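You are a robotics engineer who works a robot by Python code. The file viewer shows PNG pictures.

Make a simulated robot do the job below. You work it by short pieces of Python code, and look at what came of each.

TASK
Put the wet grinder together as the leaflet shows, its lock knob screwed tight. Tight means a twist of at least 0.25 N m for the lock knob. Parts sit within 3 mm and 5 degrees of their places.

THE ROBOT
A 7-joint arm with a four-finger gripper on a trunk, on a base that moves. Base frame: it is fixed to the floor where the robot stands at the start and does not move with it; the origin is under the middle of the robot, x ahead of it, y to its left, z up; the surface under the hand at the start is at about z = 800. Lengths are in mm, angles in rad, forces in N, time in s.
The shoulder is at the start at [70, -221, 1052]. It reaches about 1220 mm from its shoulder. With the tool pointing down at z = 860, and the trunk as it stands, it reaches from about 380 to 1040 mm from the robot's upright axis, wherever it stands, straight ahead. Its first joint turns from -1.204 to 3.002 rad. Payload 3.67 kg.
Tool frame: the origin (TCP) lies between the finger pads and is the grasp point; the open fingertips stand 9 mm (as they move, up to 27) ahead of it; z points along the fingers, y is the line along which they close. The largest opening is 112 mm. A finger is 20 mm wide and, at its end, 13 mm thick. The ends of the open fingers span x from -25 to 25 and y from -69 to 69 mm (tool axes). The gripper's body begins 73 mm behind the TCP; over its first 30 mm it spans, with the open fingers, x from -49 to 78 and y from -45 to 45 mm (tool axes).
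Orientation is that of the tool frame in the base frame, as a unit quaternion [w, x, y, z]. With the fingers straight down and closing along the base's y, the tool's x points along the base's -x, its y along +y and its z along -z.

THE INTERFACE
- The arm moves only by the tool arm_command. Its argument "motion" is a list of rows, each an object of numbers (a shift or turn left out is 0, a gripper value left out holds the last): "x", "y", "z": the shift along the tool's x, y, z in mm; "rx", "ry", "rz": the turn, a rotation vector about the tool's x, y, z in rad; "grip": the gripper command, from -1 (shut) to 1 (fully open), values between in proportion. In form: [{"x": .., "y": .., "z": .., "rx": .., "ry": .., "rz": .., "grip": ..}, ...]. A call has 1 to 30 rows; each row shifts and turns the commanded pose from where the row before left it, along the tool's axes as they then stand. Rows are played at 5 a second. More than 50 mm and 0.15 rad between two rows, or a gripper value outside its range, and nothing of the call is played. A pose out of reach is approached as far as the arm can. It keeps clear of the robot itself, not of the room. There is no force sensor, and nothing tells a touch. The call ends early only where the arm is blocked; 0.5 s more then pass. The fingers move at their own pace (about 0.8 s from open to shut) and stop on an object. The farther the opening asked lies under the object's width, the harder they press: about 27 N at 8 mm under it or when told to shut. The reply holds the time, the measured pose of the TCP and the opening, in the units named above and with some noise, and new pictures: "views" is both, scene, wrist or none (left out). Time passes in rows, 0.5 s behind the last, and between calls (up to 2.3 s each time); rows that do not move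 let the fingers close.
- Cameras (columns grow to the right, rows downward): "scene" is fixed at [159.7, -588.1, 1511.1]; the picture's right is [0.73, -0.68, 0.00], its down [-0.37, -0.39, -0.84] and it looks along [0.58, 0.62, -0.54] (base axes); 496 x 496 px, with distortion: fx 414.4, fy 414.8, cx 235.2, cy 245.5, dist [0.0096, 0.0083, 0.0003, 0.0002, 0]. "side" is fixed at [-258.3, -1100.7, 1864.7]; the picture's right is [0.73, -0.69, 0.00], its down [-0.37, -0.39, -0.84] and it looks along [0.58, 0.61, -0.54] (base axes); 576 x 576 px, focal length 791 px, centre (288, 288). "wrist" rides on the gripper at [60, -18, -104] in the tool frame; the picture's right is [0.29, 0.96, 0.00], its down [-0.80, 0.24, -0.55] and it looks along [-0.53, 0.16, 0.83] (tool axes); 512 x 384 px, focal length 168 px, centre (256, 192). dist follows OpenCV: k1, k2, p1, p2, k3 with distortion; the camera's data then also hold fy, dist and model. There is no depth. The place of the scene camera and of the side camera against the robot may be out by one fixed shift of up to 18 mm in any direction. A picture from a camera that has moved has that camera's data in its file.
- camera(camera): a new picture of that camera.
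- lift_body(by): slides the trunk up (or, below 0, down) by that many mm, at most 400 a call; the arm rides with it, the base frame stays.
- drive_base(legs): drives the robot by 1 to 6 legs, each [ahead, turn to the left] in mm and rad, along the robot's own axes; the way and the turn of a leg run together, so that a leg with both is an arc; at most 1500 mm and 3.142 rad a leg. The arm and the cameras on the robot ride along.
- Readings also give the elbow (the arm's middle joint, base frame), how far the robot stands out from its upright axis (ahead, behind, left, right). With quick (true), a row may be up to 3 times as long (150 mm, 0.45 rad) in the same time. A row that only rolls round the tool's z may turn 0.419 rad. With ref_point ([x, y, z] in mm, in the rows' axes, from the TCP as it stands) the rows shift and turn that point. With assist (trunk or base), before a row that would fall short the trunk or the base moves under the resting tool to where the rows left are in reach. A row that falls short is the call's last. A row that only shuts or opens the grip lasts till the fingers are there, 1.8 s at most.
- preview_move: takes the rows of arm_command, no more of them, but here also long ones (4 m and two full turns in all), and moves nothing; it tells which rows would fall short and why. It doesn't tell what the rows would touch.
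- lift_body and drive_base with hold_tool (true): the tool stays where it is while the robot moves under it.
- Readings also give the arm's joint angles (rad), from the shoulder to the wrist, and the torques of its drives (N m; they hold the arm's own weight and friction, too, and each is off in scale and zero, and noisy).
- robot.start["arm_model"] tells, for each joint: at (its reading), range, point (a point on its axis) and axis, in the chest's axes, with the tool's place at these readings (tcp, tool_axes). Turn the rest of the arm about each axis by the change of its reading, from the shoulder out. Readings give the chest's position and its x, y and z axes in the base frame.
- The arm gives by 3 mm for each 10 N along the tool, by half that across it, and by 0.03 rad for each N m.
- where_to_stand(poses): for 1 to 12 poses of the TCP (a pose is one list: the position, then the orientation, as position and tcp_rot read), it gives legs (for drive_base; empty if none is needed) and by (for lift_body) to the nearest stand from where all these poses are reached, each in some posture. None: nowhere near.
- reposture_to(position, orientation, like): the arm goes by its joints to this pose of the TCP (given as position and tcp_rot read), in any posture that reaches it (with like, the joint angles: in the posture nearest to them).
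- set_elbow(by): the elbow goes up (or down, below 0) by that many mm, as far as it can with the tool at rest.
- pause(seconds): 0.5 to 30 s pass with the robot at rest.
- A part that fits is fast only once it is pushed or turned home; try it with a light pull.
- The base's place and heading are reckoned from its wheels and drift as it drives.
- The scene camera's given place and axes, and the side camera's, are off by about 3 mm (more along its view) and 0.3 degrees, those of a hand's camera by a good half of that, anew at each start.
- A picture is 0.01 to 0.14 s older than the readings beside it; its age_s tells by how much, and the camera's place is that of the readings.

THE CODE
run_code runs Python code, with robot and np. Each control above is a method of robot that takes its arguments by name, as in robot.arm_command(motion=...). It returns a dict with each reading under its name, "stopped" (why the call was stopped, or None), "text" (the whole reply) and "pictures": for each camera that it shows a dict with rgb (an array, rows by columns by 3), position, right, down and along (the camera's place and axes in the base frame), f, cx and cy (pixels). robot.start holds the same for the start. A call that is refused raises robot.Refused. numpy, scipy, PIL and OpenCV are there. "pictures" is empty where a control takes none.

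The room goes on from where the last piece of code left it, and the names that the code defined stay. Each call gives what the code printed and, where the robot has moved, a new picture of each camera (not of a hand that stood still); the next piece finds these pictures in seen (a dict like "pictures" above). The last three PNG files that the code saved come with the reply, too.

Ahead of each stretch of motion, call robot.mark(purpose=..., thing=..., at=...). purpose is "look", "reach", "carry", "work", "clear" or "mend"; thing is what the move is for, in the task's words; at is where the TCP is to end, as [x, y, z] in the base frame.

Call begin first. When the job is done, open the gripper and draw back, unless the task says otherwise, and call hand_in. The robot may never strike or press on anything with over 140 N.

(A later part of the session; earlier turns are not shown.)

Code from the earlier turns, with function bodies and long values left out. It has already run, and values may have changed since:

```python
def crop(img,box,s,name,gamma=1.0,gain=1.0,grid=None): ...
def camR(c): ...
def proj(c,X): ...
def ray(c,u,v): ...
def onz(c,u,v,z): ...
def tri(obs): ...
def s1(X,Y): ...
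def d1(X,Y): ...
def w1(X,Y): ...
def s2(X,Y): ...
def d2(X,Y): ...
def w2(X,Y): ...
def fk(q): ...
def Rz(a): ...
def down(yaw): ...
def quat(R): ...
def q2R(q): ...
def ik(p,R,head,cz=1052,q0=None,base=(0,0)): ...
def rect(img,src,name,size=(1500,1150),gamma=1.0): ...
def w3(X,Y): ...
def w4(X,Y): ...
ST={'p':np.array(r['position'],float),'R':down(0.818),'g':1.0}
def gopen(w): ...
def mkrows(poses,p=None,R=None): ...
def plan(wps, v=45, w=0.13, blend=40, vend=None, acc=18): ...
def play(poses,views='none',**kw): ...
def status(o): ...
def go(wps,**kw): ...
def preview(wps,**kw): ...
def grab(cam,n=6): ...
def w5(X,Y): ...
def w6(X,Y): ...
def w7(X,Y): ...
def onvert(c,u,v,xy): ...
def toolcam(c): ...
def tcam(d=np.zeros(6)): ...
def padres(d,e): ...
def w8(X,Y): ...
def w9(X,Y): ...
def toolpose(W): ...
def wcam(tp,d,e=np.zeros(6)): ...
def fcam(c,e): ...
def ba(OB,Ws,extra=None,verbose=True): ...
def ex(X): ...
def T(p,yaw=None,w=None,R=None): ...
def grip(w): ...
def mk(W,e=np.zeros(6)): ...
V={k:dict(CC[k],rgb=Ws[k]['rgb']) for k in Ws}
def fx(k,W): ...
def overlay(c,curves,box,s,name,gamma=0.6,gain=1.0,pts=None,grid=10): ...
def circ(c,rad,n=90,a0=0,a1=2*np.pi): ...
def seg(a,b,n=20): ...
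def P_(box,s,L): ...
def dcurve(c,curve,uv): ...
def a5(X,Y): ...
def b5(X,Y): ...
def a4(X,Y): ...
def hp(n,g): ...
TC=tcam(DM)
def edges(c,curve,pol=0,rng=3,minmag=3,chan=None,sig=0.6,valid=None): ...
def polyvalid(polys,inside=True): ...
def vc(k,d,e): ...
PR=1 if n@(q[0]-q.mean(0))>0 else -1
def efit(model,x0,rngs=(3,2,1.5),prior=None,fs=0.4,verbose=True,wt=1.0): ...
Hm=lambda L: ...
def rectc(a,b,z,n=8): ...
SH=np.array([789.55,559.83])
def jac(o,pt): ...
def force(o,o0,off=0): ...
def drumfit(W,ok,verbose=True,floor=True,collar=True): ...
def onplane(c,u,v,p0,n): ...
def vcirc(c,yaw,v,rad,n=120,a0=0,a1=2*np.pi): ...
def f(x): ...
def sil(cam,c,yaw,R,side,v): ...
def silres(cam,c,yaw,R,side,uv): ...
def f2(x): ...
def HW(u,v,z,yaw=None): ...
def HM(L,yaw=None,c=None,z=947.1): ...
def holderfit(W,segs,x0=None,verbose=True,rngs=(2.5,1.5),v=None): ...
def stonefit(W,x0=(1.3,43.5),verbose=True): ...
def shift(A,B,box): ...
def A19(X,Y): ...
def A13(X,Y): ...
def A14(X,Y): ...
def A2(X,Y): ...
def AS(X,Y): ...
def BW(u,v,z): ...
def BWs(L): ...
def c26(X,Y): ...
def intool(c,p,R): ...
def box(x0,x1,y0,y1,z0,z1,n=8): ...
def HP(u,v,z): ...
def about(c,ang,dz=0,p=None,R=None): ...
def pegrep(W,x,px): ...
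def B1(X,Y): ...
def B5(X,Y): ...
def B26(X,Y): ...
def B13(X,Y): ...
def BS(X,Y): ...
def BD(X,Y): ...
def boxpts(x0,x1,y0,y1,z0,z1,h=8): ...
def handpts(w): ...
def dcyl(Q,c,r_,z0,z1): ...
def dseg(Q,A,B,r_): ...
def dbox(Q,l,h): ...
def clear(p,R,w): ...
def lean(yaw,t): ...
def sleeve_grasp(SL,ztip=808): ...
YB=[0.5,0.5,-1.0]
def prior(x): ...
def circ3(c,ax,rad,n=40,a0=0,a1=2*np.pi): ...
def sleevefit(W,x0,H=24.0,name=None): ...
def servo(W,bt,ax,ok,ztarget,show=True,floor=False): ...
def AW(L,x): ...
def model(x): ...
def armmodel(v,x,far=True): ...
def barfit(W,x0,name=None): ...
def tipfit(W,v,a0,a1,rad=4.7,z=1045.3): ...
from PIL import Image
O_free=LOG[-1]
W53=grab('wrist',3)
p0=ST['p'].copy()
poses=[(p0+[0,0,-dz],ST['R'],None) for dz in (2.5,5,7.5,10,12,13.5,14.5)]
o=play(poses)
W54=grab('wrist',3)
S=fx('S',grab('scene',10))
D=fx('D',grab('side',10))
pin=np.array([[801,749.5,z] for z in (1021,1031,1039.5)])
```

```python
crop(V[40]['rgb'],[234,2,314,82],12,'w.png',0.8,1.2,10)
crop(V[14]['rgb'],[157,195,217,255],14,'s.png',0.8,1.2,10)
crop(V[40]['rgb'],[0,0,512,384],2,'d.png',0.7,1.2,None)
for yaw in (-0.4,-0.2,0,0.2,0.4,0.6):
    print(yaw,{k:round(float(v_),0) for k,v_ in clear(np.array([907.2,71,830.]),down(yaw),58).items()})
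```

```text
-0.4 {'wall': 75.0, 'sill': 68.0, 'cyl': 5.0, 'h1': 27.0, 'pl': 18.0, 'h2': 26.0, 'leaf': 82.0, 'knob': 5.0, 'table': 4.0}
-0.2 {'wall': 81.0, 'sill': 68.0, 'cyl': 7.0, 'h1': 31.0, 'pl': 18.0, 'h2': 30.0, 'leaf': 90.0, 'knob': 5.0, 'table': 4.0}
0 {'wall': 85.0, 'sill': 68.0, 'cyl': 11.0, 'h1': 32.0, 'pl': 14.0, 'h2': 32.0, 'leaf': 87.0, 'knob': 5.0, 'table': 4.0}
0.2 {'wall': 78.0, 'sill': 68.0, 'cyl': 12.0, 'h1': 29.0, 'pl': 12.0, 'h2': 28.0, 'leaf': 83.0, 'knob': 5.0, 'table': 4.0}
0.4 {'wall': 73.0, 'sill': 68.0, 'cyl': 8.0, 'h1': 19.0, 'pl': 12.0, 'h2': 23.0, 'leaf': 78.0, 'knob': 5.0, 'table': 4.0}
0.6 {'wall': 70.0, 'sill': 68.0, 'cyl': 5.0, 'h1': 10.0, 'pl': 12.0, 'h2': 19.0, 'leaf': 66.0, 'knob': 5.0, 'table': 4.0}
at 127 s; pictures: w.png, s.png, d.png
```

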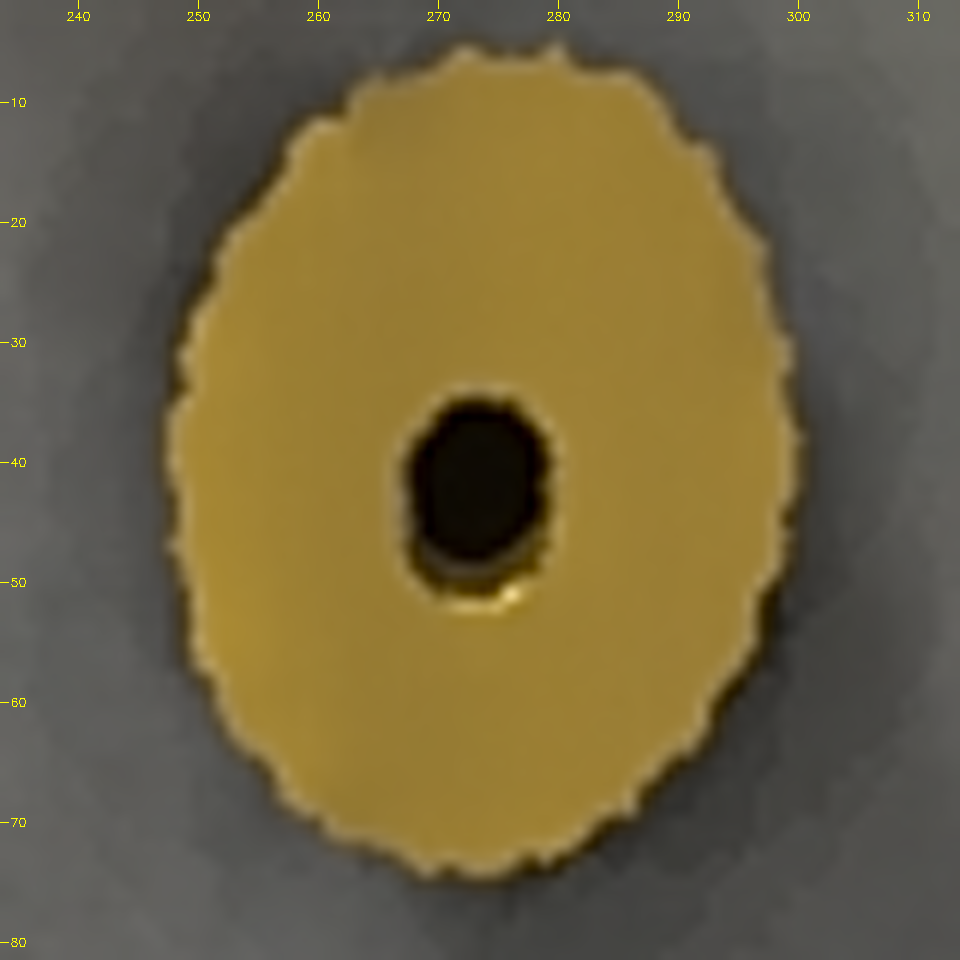

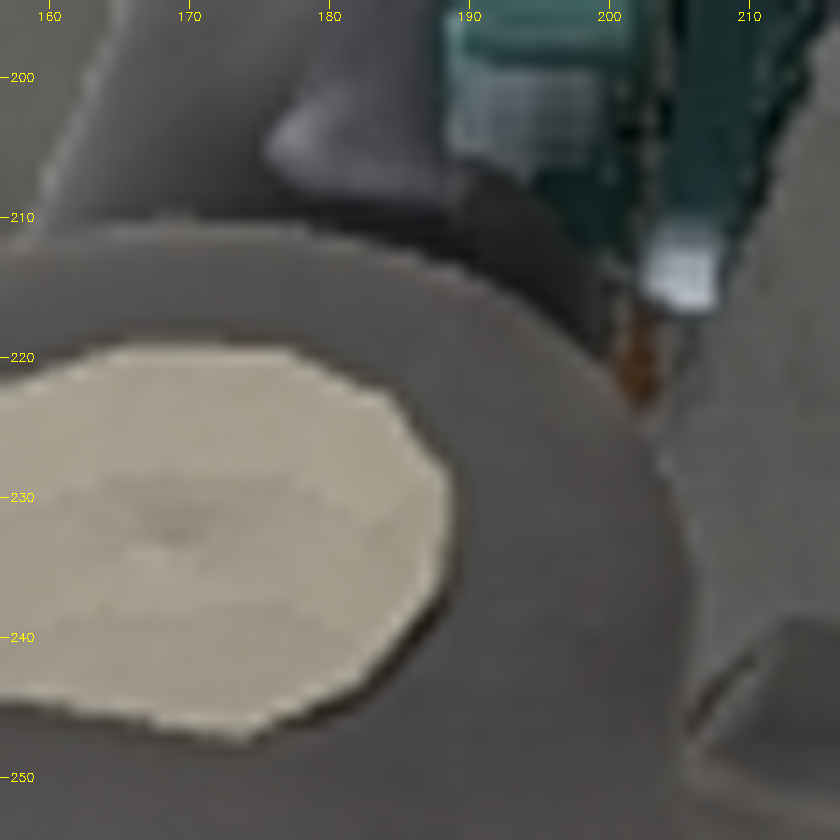

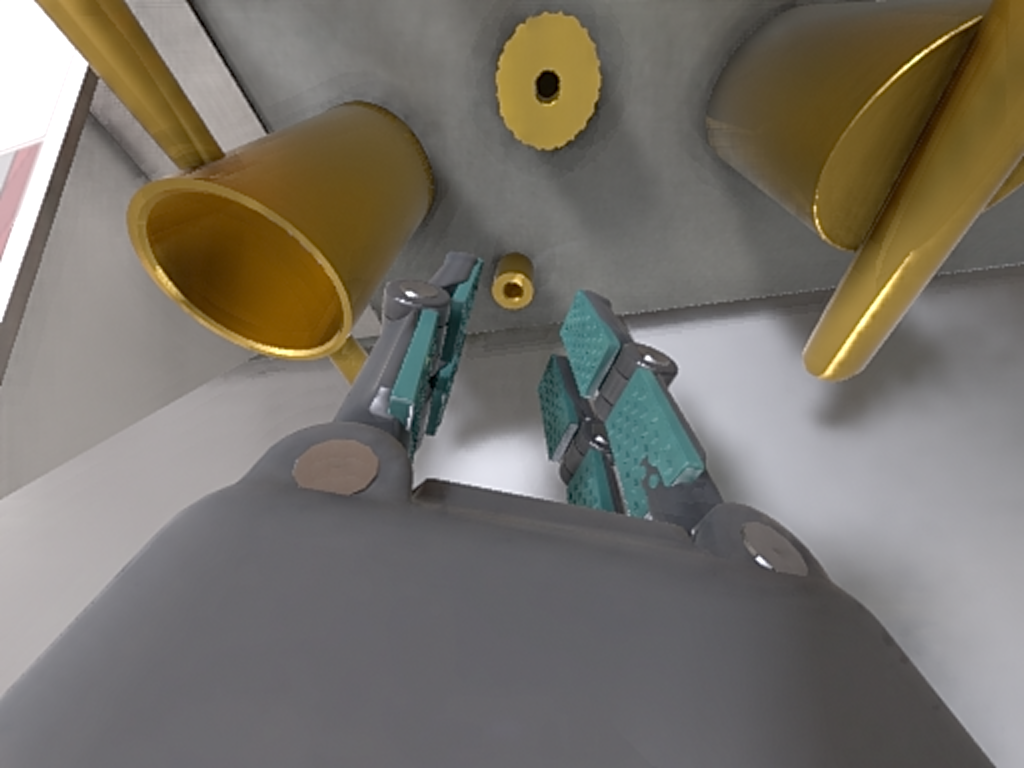

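```python
robot.mark(purpose='work',thing='lock arm',at=[795.5,645.0,1051])
p0=ST['p'].copy()
o=play([(p0+[0,0,-dz],ST['R'],None) for dz in (2,4,5)])
force(o,O_free,25)
W55=grab('wrist',3)
print(toolpose(W55))
print('bar',shift(W54,W55,[255,100,290,160]),'tip',shift(W54,W55,[292,4,328,46]),'wiper',shift(W54,W55,[335,55,415,110]))
```

```text
t 127.3 pos [795.9, 645.0, 1052.5] err [-0.7  0.7  8.4] roterr [0. 0. 0.] open 34.1 
  tq [29.18, 3.36, -3.08, -10.16, 0.15, -0.23, 0.05] q [2.082, -0.201, -0.377, 0.632, 0.426, -1.499, -0.745] chest [-0.7, -1.0, 1053.4]
force on tool [ 1.3  0.  13.1] dtau [-9.46 -0.74  1.97  8.92  0.25 -0.22  0.05] res [ 2.93  0.59 -0.08  3.15  0.04  0.02  0.05]
(array([ 795.029,  645.62 , 1052.77 ]), array([[-0.057, -0.998,  0.   ],
       [-0.998,  0.057, -0.   ],
       [ 0.   , -0.   , -1.   ]]))
bar [ 0.17  -0.077  0.609] tip [-0.127  0.008  0.941] wiper [ 0.166 -0.012  0.907]
at 127 s; pictures: scene, wrist, side
```

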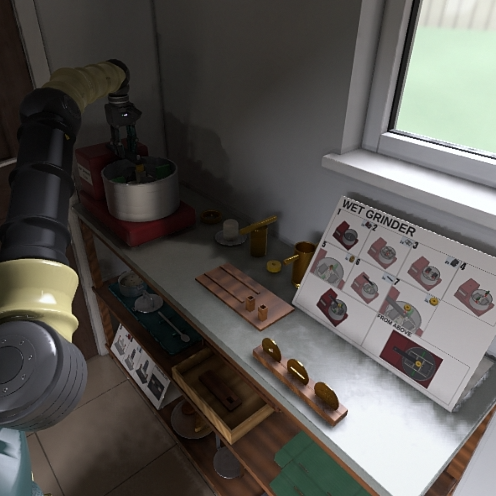

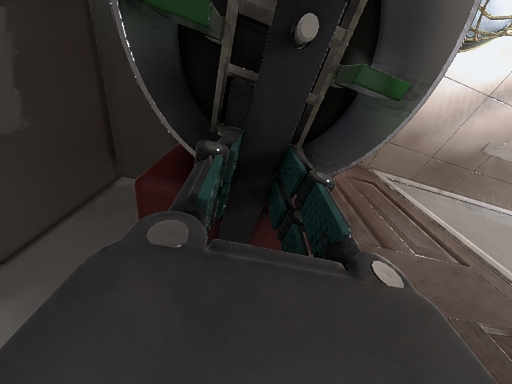

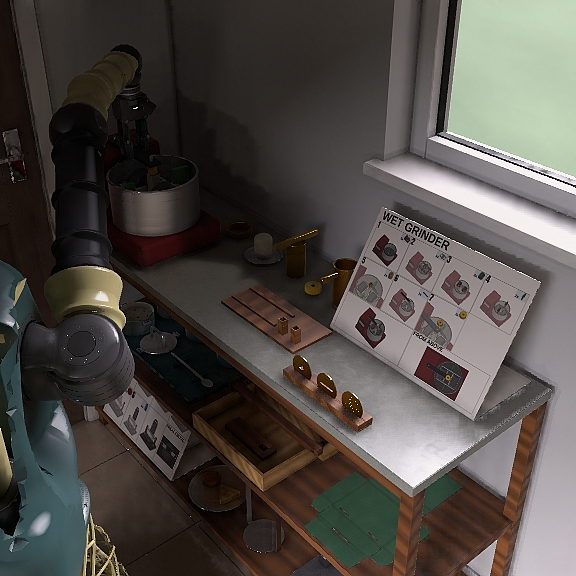

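```python
pc=ST['p'].copy()
wps=[(np.array([796.5,644.5,1125.]),None,gopen(57)),T([870,330,1090],0.55,57),T([900,75,990],0.0,57),T([907.2,71,885],0.0,57)]
sv=dict(ST);ST['p']=pc+[0,0,8.5];ST['g']=gopen(57)
ps=plan(wps,v=45,w=0.13,blend=45)
mn={}
for q,Rq,g_ in ps:
    for k,v_ in clear(q,Rq,58).items(): mn[k]=min(mn.get(k,1e9),round(float(v_)))
print(len(ps),mn)
print(np.array([q for q,_,_ in ps]).round(0)[:10])
ST.update(sv)
rel=[(pc+[0,0,4.5],ST['R'],None),(pc+[0,0,8.5],ST['R'],None),(pc+[0,0,8.5],ST['R'],gopen(57))]
print(robot.preview_move(motion=mkrows((rel+ps)[:30]))['text'])
```

```text
20 {'wall': 85, 'sill': 47, 'cyl': 12, 'h1': 33, 'pl': 14, 'h2': 31, 'leaf': 87, 'knob': 39, 'table': 60}
[[ 797.  644. 1070.]
 [ 797.  643. 1102.]
 [ 802.  623. 1121.]
 [ 811.  584. 1118.]
 [ 820.  544. 1114.]
 [ 830.  503. 1109.]
 [ 839.  463. 1105.]
 [ 849.  423. 1101.]
 [ 858.  383. 1096.]
 [ 867.  342. 1090.]]
every row is in reach
at 127 s; pictures: scene, wrist, side
```

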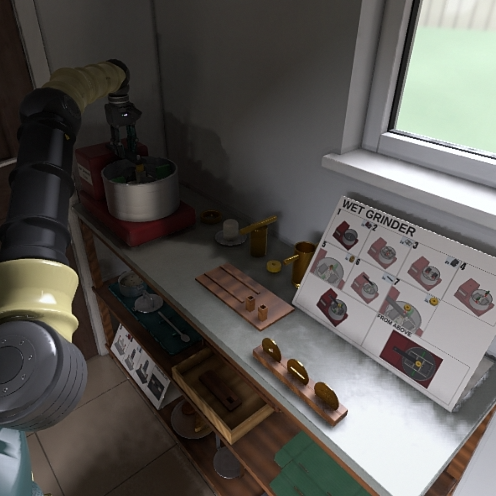

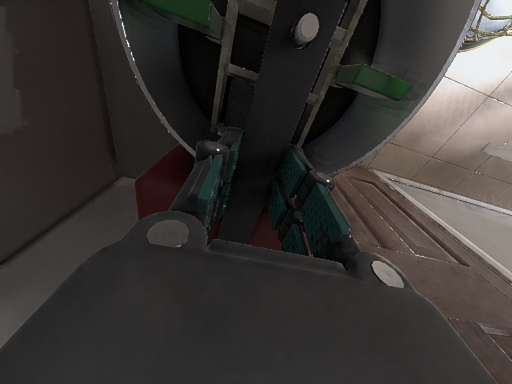

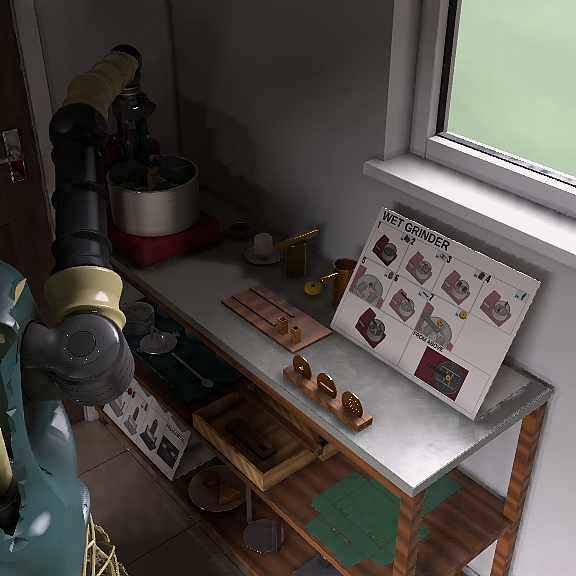

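```python
robot.mark(purpose='clear',thing='lock arm',at=[796,645,1110])
o=play(rel)
robot.mark(purpose='reach',thing='lock knob',at=[907.2,71,830])
o=go(wps,v=45,w=0.13,blend=45)
W56=grab('wrist',4);V[56]=mk(W56)
print(toolpose(W56))
overlay(V[56],[circ([907.2,71,818.7],22.5,60),circ([907.2,71,818.7],5,20)],[196,90,316,210],8,'w.png',0.8);
```

```text
t 128.3 pos [796.2, 645.1, 1052.2] err [-0.4  0.8 -0.4] roterr [0. 0. 0.] open 56.5 
  tq [38.52, 3.84, -5.63, -18.2, 0.03, -0.03, 0.0] q [2.084, -0.201, -0.374, 0.635, 0.424, -1.497, -0.747] chest [0.0, -0.5, 1053.2]
t 132.7 pos [907.7, 70.1, 885.2] err [ 0.3 -1.4 -0.3] roterr [-0.002 -0.002  0.002] open 56.5 
  tq [27.92, -11.9, -11.6, -13.5, 0.16, 0.01, 0.02] q [2.321, 0.065, -0.771, 1.686, 0.661, -0.888, -0.257] chest [0.2, -0.7, 1053.0]
(array([907.63 ,  71.173, 884.677]), array([[-1.   , -0.003,  0.001],
       [-0.003,  1.   , -0.002],
       [-0.001, -0.002, -1.   ]]))
at 133 s; pictures: scene, wrist, side, w.png
```

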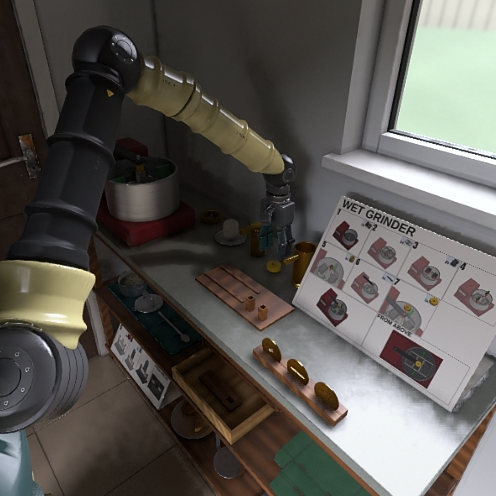

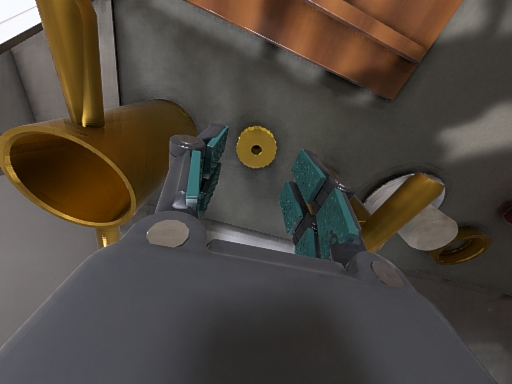

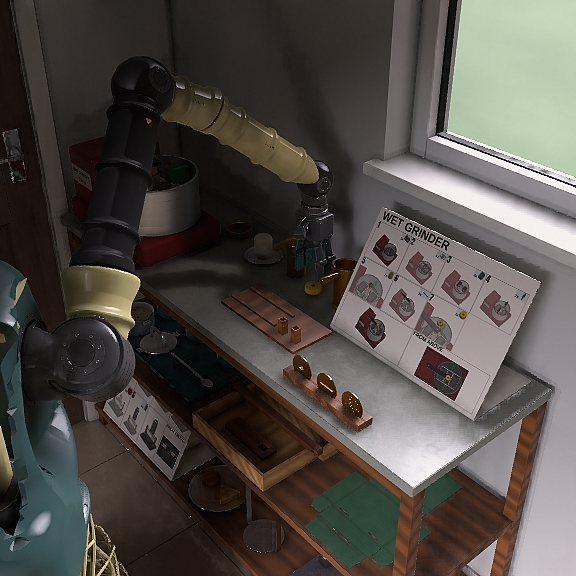

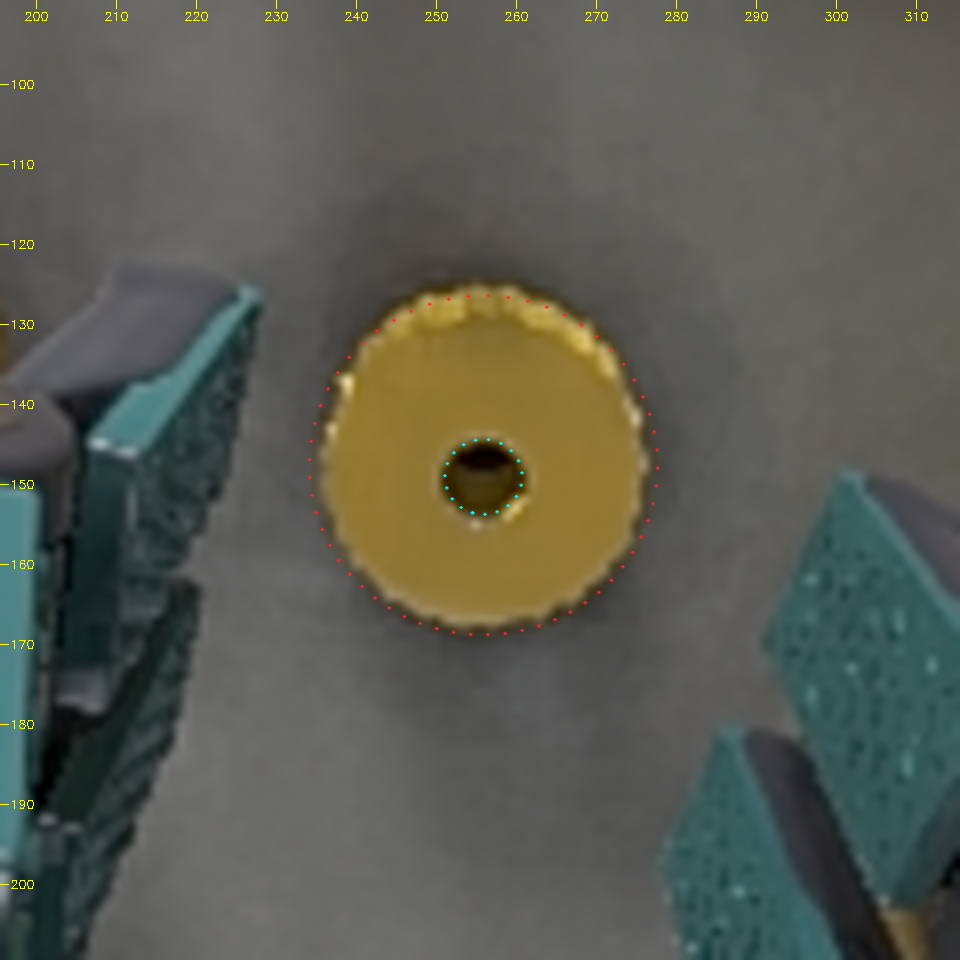

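```python
print(PR,YB)
def kmodel(x):
    cx,cy,zt,r,zb,rh=x
    a=np.arctan2(*(V[56]['position'][:2]-[cx,cy])[::-1])
    return [(V[40],circ([cx,cy,zt],r,60),dict(chan=YB,pol=0,minmag=8)),
            (V[56],circ([cx,cy,zt],r,40,a+np.pi/2-0.1,a+3*np.pi/2+0.1),dict(chan=YB,pol=0,minmag=8)),
            (V[56],circ([cx,cy,zb],r,20,a-1.0,a+1.0),dict(chan=YB,pol=0,minmag=8)),
            (V[40],circ([cx,cy,zt],rh,24),dict(pol=0,minmag=8)),
            (V[56],circ([cx,cy,zt],rh,20),dict(pol=0,minmag=8))]
kx,E=efit(kmodel,[907.4,71,818.7,21,801.4,5.2],rngs=(2.5,1.5,1.2))
overlay(V[56],[cv for c,cv,kw in kmodel(kx) if c is V[56]],[226,116,286,176],14,'w.png',0.8)
overlay(V[40],[cv for c,cv,kw in kmodel(kx) if c is V[40]],[234,2,314,82],10,'s.png',0.8);
```

```text
-1 [0.5, 0.5, -1.0]
fit [908.593  70.844 816.362  20.961 801.669   5.122] n [59, 40, 20, 24, 19] med res 0.26
at 133 s; pictures: w.png, s.png
```

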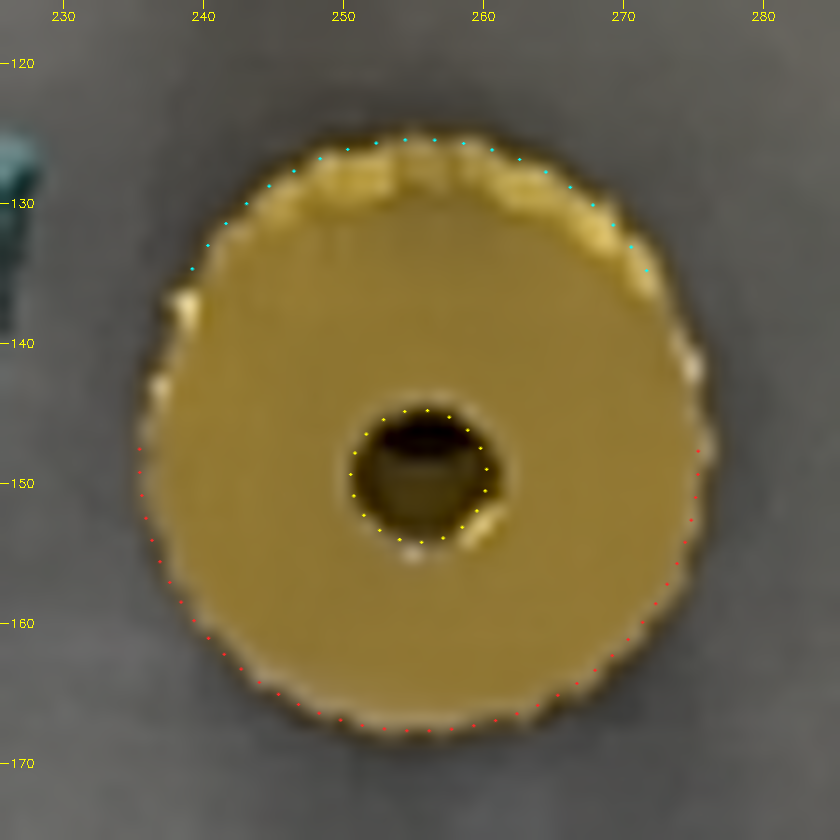

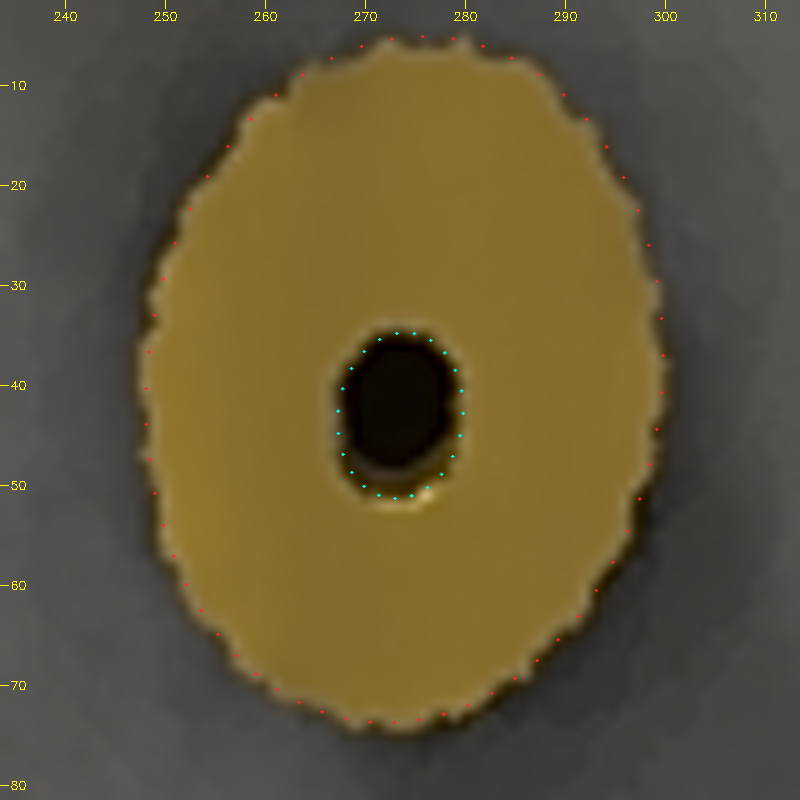

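```python
p,R=toolpose(W56)
d=np.array([908.5,70.85,831.0])-p;print(d)
o=go([(ST['p']+d,None,None)],v=25,acc=12,vend=6)
W57=grab('wrist',4);V[57]=mk(W57)
print(toolpose(W57))
overlay(V[57],[circ([*kx[:2],kx[2]],21,60),circ([*kx[:2],kx[2]],5.1,20)],[206,110,326,230],8,'w.png',0.8);
```

```text
[  0.87   -0.323 -53.677]
t 133.8 pos [908.0, 70.0, 830.6] err [-0.3 -1.2 -1.2] roterr [-0.002 -0.004  0.   ] open 56.5 
  tq [28.5, -11.06, -10.82, -12.37, 0.16, -0.02, 0.0] q [2.267, 0.098, -0.73, 1.691, 0.691, -0.813, -0.276] chest [0.8, -0.8, 1050.5]
(array([908.722,  70.897, 830.747]), array([[-1.   , -0.   ,  0.003],
       [-0.   ,  1.   , -0.002],
       [-0.003, -0.002, -1.   ]]))
at 134 s; pictures: scene, wrist, side, w.png
```

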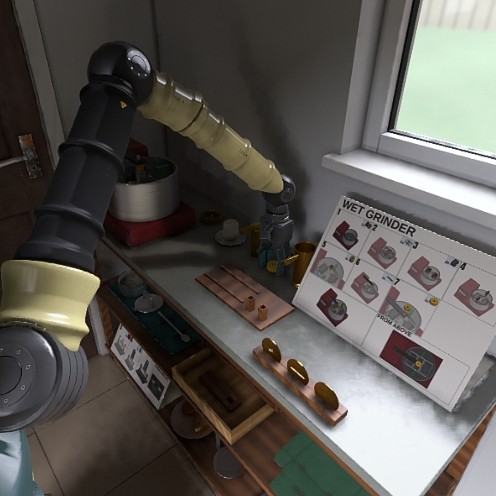

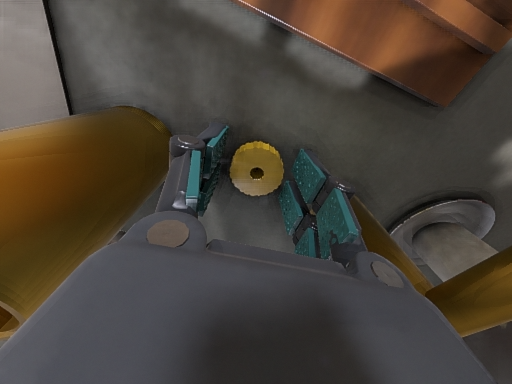

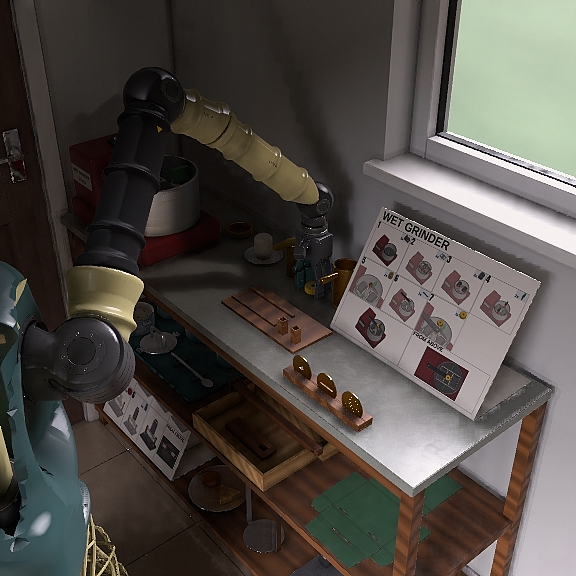

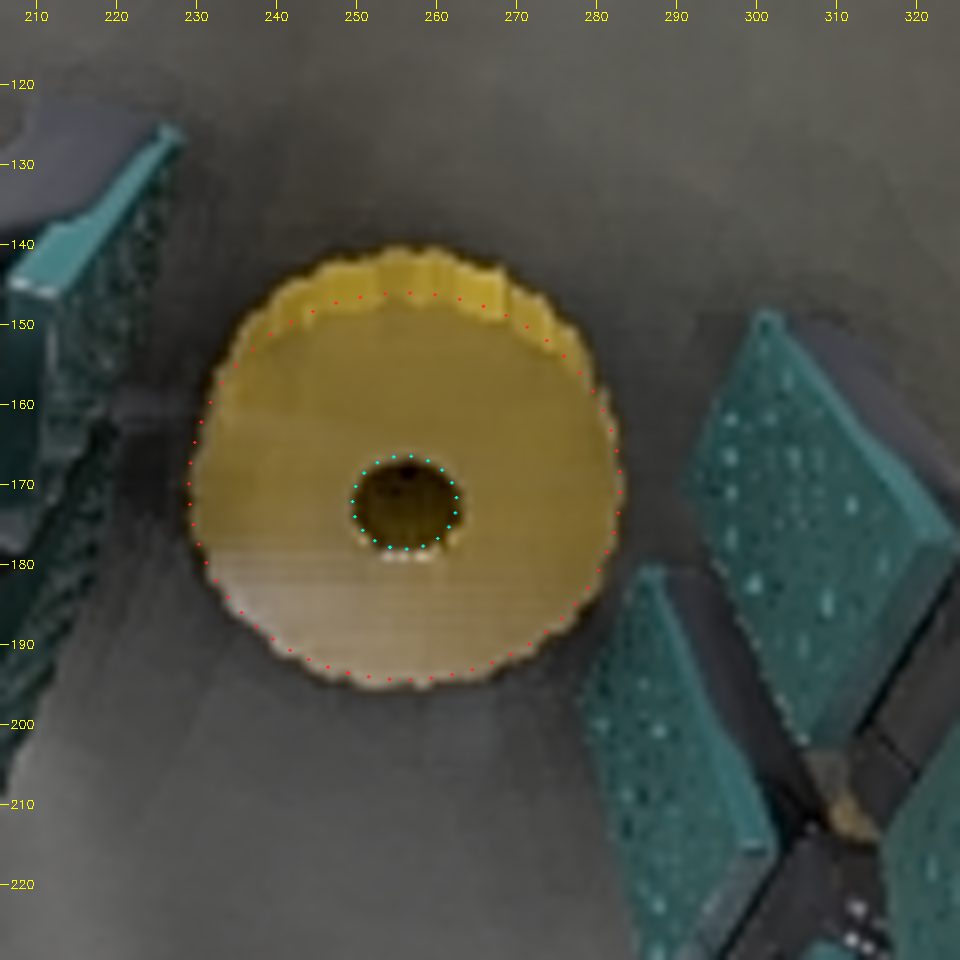

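```python
def kmodel3(x):
    cx,cy,zt,r,zb,rh=x
    out=[(V[40],circ([cx,cy,zt],r,60),dict(chan=YB,pol=0,minmag=8)),(V[40],circ([cx,cy,zt],rh,24),dict(pol=0,minmag=8))]
    for k in (56,57):
        a=np.arctan2(*(V[k]['position'][:2]-[cx,cy])[::-1])
        out+=[(V[k],circ([cx,cy,zt],r,40,a+np.pi/2-0.1,a+3*np.pi/2+0.1),dict(pol=0,minmag=8)),
            (V[k],circ([cx,cy,zb],r,20,a-0.9,a+0.9),dict(pol=0,minmag=8)),
            (V[k],circ([cx,cy,zt],rh,20),dict(pol=0,minmag=8))]
    return out
kx,E=efit(kmodel3,kx,rngs=(2.5,1.5,1.2))
# in tool frame, alone
def kfit(W,x0=(0,0,14),r=21.0,h=15.0,rh=5.2,hole=True,fixz=None,a_far=(-1.15,1.15),a_near=0.8,show=None):
    c=dict(TC);c['rgb']=W['rgb']
    def model(x):
        a=np.arctan2(c['position'][1]-x[1],c['position'][0]-x[0])
        o=[(c,circ([x[0],x[1],x[2]],r,36,a+np.pi+a_far[0],a+np.pi+a_far[1]),dict(pol=0,minmag=6)),
           (c,circ([x[0],x[1],x[2]+h],r,20,a-a_near,a+a_near),dict(pol=0,minmag=6))]
        if hole:o+=[(c,circ([x[0],x[1],x[2]],rh,24),dict(pol=0,minmag=6))]
        return o
    x,E=efit(model,x0,rngs=(2.5,1.5,1.2),prior=(lambda x:[30*(x[2]-fixz)]) if fixz is not None else None)
    if show: overlay(c,[cv for _,cv,_ in model(x)],[216,125,300,209],11,show,0.8)
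    return x
kt=kfit(W57,r=kx[3],h=kx[2]-kx[4],rh=kx[5],a_far=(-1.7,1.7),show='w.png')
p,R=toolpose(W57);print(R.T@(kx[:3]-p))
```

```text
fit [908.374  70.855 817.748  20.877 804.251   5.077] n [58, 24, 40, 20, 20, 40, 20, 20] med res 0.26
fit [ 0.308  0.12  13.01 ] n [36, 20, 24] med res 0.2
[ 0.385 -0.02  12.998]
at 134 s; pictures: w.png
```

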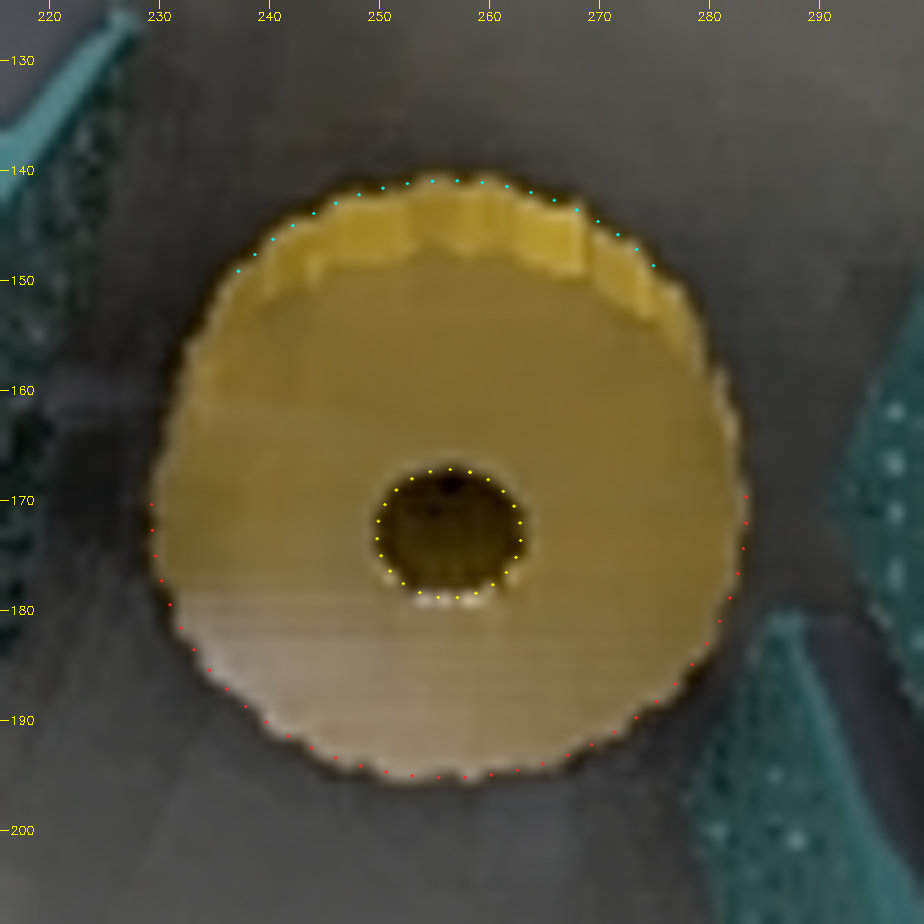

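```python
p0=ST['p'].copy()
o=play([(p0+[-0.3,0.05,0.8],ST['R'],gopen(50)),(p0+[-0.3,0.05,0.8],ST['R'],-1.0),(p0+[-0.3,0.05,0.8],ST['R'],-1.0)])
W58=grab('wrist',4);V[58]=mk(W58)
print(toolpose(W58))
kt=kfit(W58,x0=kt+[0,0,0.5],r=kx[3],h=13.5,rh=kx[5],a_far=(-1.0,0.9),a_near=0.7,show='w.png')
```

```text
t 135.1 pos [908.0, 71.0, 831.2] err [ 0.  -0.2 -1.4] roterr [ 0.    -0.002  0.002] open 39.6 
  tq [28.68, -11.14, -10.78, -12.65, 0.03, -0.06, 0.0] q [2.269, 0.098, -0.73, 1.691, 0.691, -0.813, -0.276] chest [0.9, -0.6, 1050.5]
(array([908.439,  71.438, 831.545]), array([[-1.   , -0.002,  0.001],
       [-0.002,  1.   ,  0.   ],
       [-0.001,  0.   , -1.   ]]))
fit [ 0.275 -0.018 13.263] n [35, 20, 24] med res 0.24
at 135 s; pictures: scene, wrist, side, w.png
```

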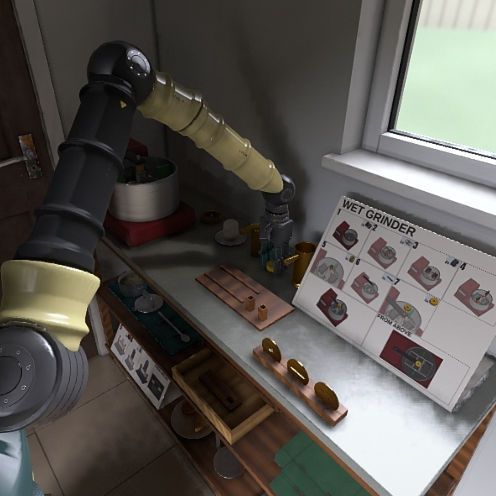

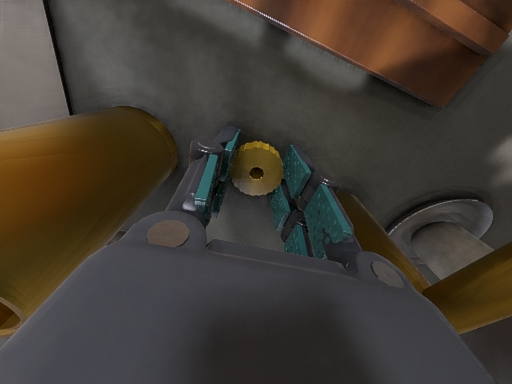

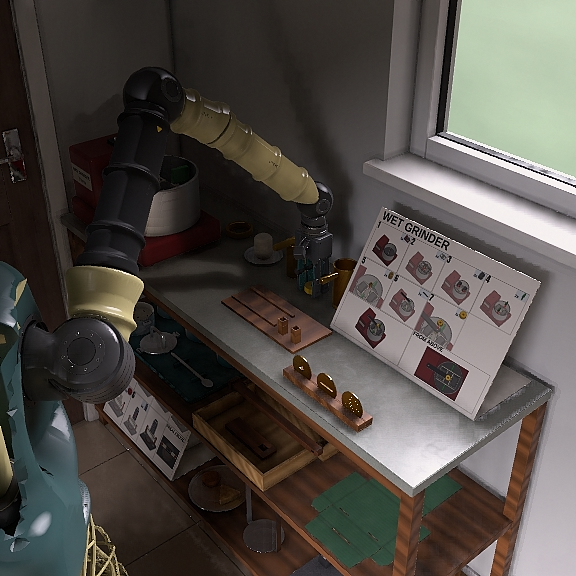

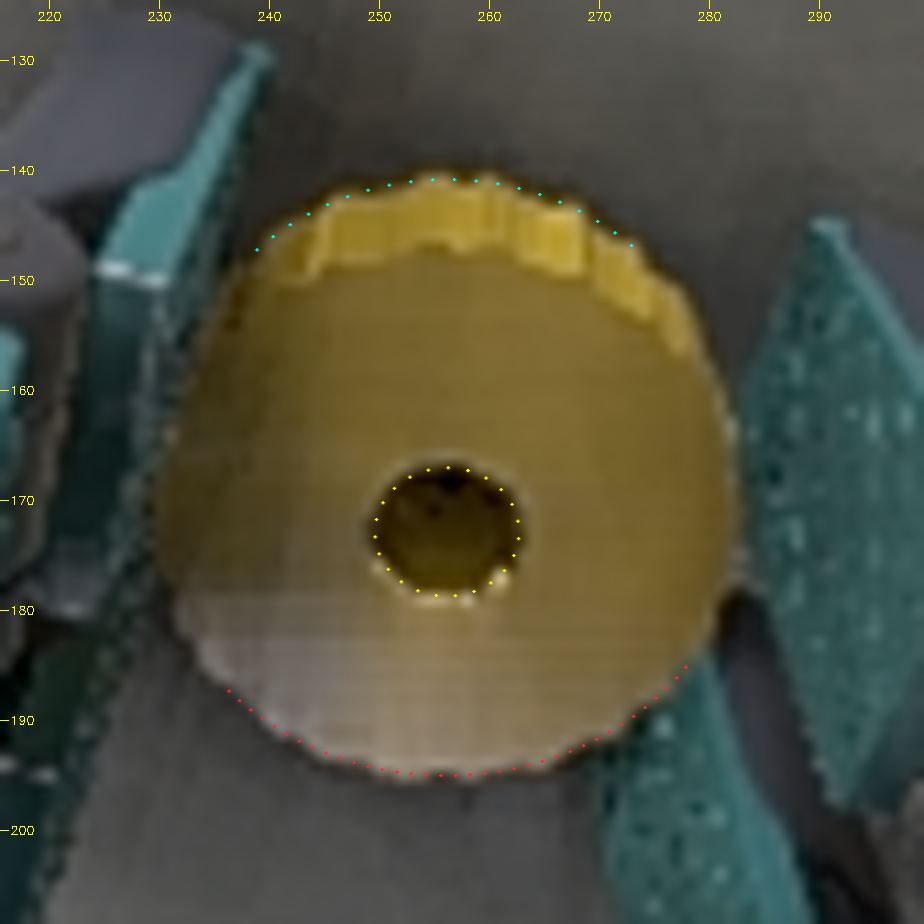

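```python
KT=kt.copy();TIP=np.array([790.3,560.45,1045.3])
Y0=3.65
wps=[(ST['p']+[0,0,165],None,None),T([850,310,1100],1.8),T([791.5,555,1105],Y0),T([790.3,560.4,1082],Y0)]
ps=plan(wps,v=46,w=0.14,blend=45,vend=8)
mn={}
for q,Rq,g_ in ps:
    for k,v_ in clear(q,Rq,42).items(): mn[k]=min(mn.get(k,1e9),round(float(v_)))
print(len(ps),mn)
rows=mkrows(ps)
print(max(np.linalg.norm([r['x'],r['y'],r['z']]) for r in rows),max(np.linalg.norm([r['rx'],r['ry'],r['rz']]) for r in rows))
print(robot.preview_move(motion=mkrows(ps[1::2]+[ps[-1]]))['text'])
print(np.array([q for q,_,_ in ps]).round(0))
```

```text
33 {'wall': 84, 'sill': 42, 'cyl': 19, 'h1': 41, 'pl': 22, 'h2': 40, 'leaf': 94, 'knob': 3, 'table': 24}
44.96148781466752 0.13683931074029312
every row is in reach
[[ 908.   71.  850.]
 [ 908.   71.  885.]
 [ 908.   71.  930.]
 [ 908.   72.  973.]
 [ 905.   82.  999.]
 [ 901.   99. 1009.]
 [ 897.  117. 1017.]
 [ 893.  135. 1025.]
 [ 888.  153. 1033.]
 [ 884.  171. 1041.]
 [ 879.  190. 1048.]
 [ 875.  208. 1056.]
 [ 871.  226. 1064.]
 [ 866.  244. 1072.]
 [ 862.  262. 1080.]
 [ 857.  280. 1088.]
 [ 853.  299. 1095.]
 [ 849.  317. 1100.]
 [ 844.  335. 1101.]
 [ 840.  353. 1101.]
 [ 836.  371. 1102.]
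 [ 831.  389. 1102.]
 [ 827.  407. 1102.]
 [ 823.  426. 1103.]
 [ 818.  444. 1103.]
 [ 814.  462. 1104.]
 [ 810.  480. 1104.]
 [ 805.  498. 1104.]
 [ 801.  516. 1105.]
 [ 797.  534. 1105.]
 [ 793.  552. 1105.]
 [ 791.  559. 1090.]
 [ 790.  561. 1082.]]
at 135 s; pictures: scene, wrist, side
```

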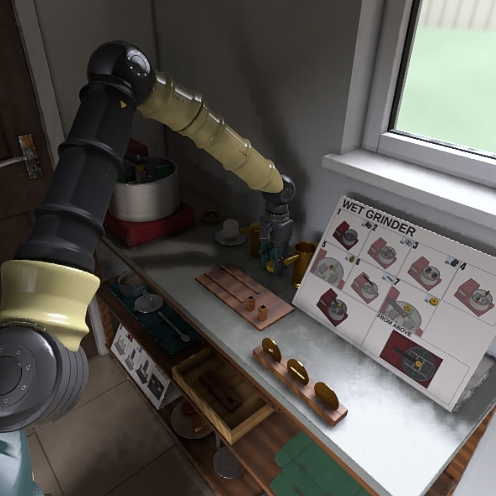

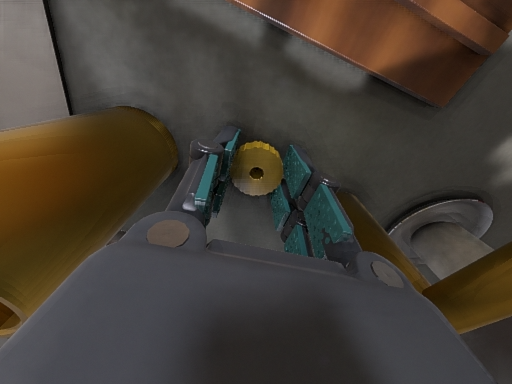

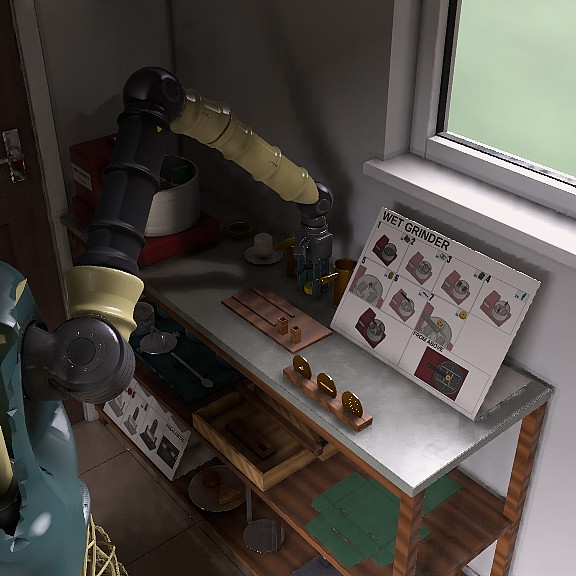

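```python
robot.mark(purpose='carry',thing='lock knob',at=[790.3,560.4,1074])
wps=[(ST['p']+[0,0,160],None,None),T([825,300,1090],1.8),T([766,532,1095],Y0)]
ps=plan(wps,v=48,w=0.148,blend=45,acc=22,vend=30)
rows=mkrows(ps)
print(len(ps),max(np.linalg.norm([r['x'],r['y'],r['z']]) for r in rows),max(np.linalg.norm([r['rx'],r['ry'],r['rz']]) for r in rows))
mn={}
for q,Rq,g_ in ps:
    for k,v_ in clear(q,Rq,42).items(): mn[k]=min(mn.get(k,1e9),round(float(v_)))
print(mn)
assert len(ps)<=30
pv=robot.preview_move(motion=rows)['text'];print(pv)
assert 'every row is in reach' in pv
o=play(ps)
print(o['text'])
W59=grab('wrist',4);V[59]=mk(W59)
print(toolpose(W59))
overlay(V[59],[circ([*SH,998.35],114.95,200),circ(TIP,4.7,20)],[0,0,512,384],2,'w.png',0.7,grid=50);
```

```text
29 47.99227799227799 0.14797619047619112
{'wall': 84, 'sill': 41, 'cyl': 20, 'h1': 41, 'pl': 22, 'h2': 40, 'leaf': 94, 'knob': 8, 'table': 29}
every row is in reach
t 141.3 pos [764.4, 533.6, 1094.5] err [-1.8  1.1 -1. ] roterr [0.006 0.002 0.001] open 39.6 
  tq [32.94, -0.26, 4.62, -19.57, 0.14, -0.03, 0.03] q [2.405, 0.096, 0.22, 1.138, -0.223, -1.292, -2.669] chest [0.6, -0.6, 1050.8]
clock: 141.3
position: [764.4, 533.6, 1094.5]
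tcp_rot: [-0.003, 0.968, 0.252, 0.0]
opening: 39.6
joint angles: [2.405, 0.096, 0.22, 1.138, -0.223, -1.292, -2.669]
joint torques: [32.94, -0.26, 4.62, -19.57, 0.14, -0.03, 0.03]
elbow: [497.6, 145.2, 1410.4]
joints allow a turn about the tool's z of: [3.142, -0.524]
trunk travel left (down, up): [-500.0, 340.0]
robot x, y, heading: [2.7, -1.1, 0.818]
stands out: [1000.0, 280.0, 300.0, 337.0]
chest position: [0.6, -0.6, 1050.8]
chest axes: [[0.6833, 0.7301, -0.0001], [-0.7301, 0.6833, 0.0003], [0.0003, -0.0001, 1.0]]
(array([ 764.037,  532.059, 1094.923]), array([[ 0.873,  0.488, -0.001],
       [ 0.488, -0.873,  0.005],
       [ 0.002, -0.005, -1.   ]]))
at 141 s; pictures: scene, wrist, side, w.png
```

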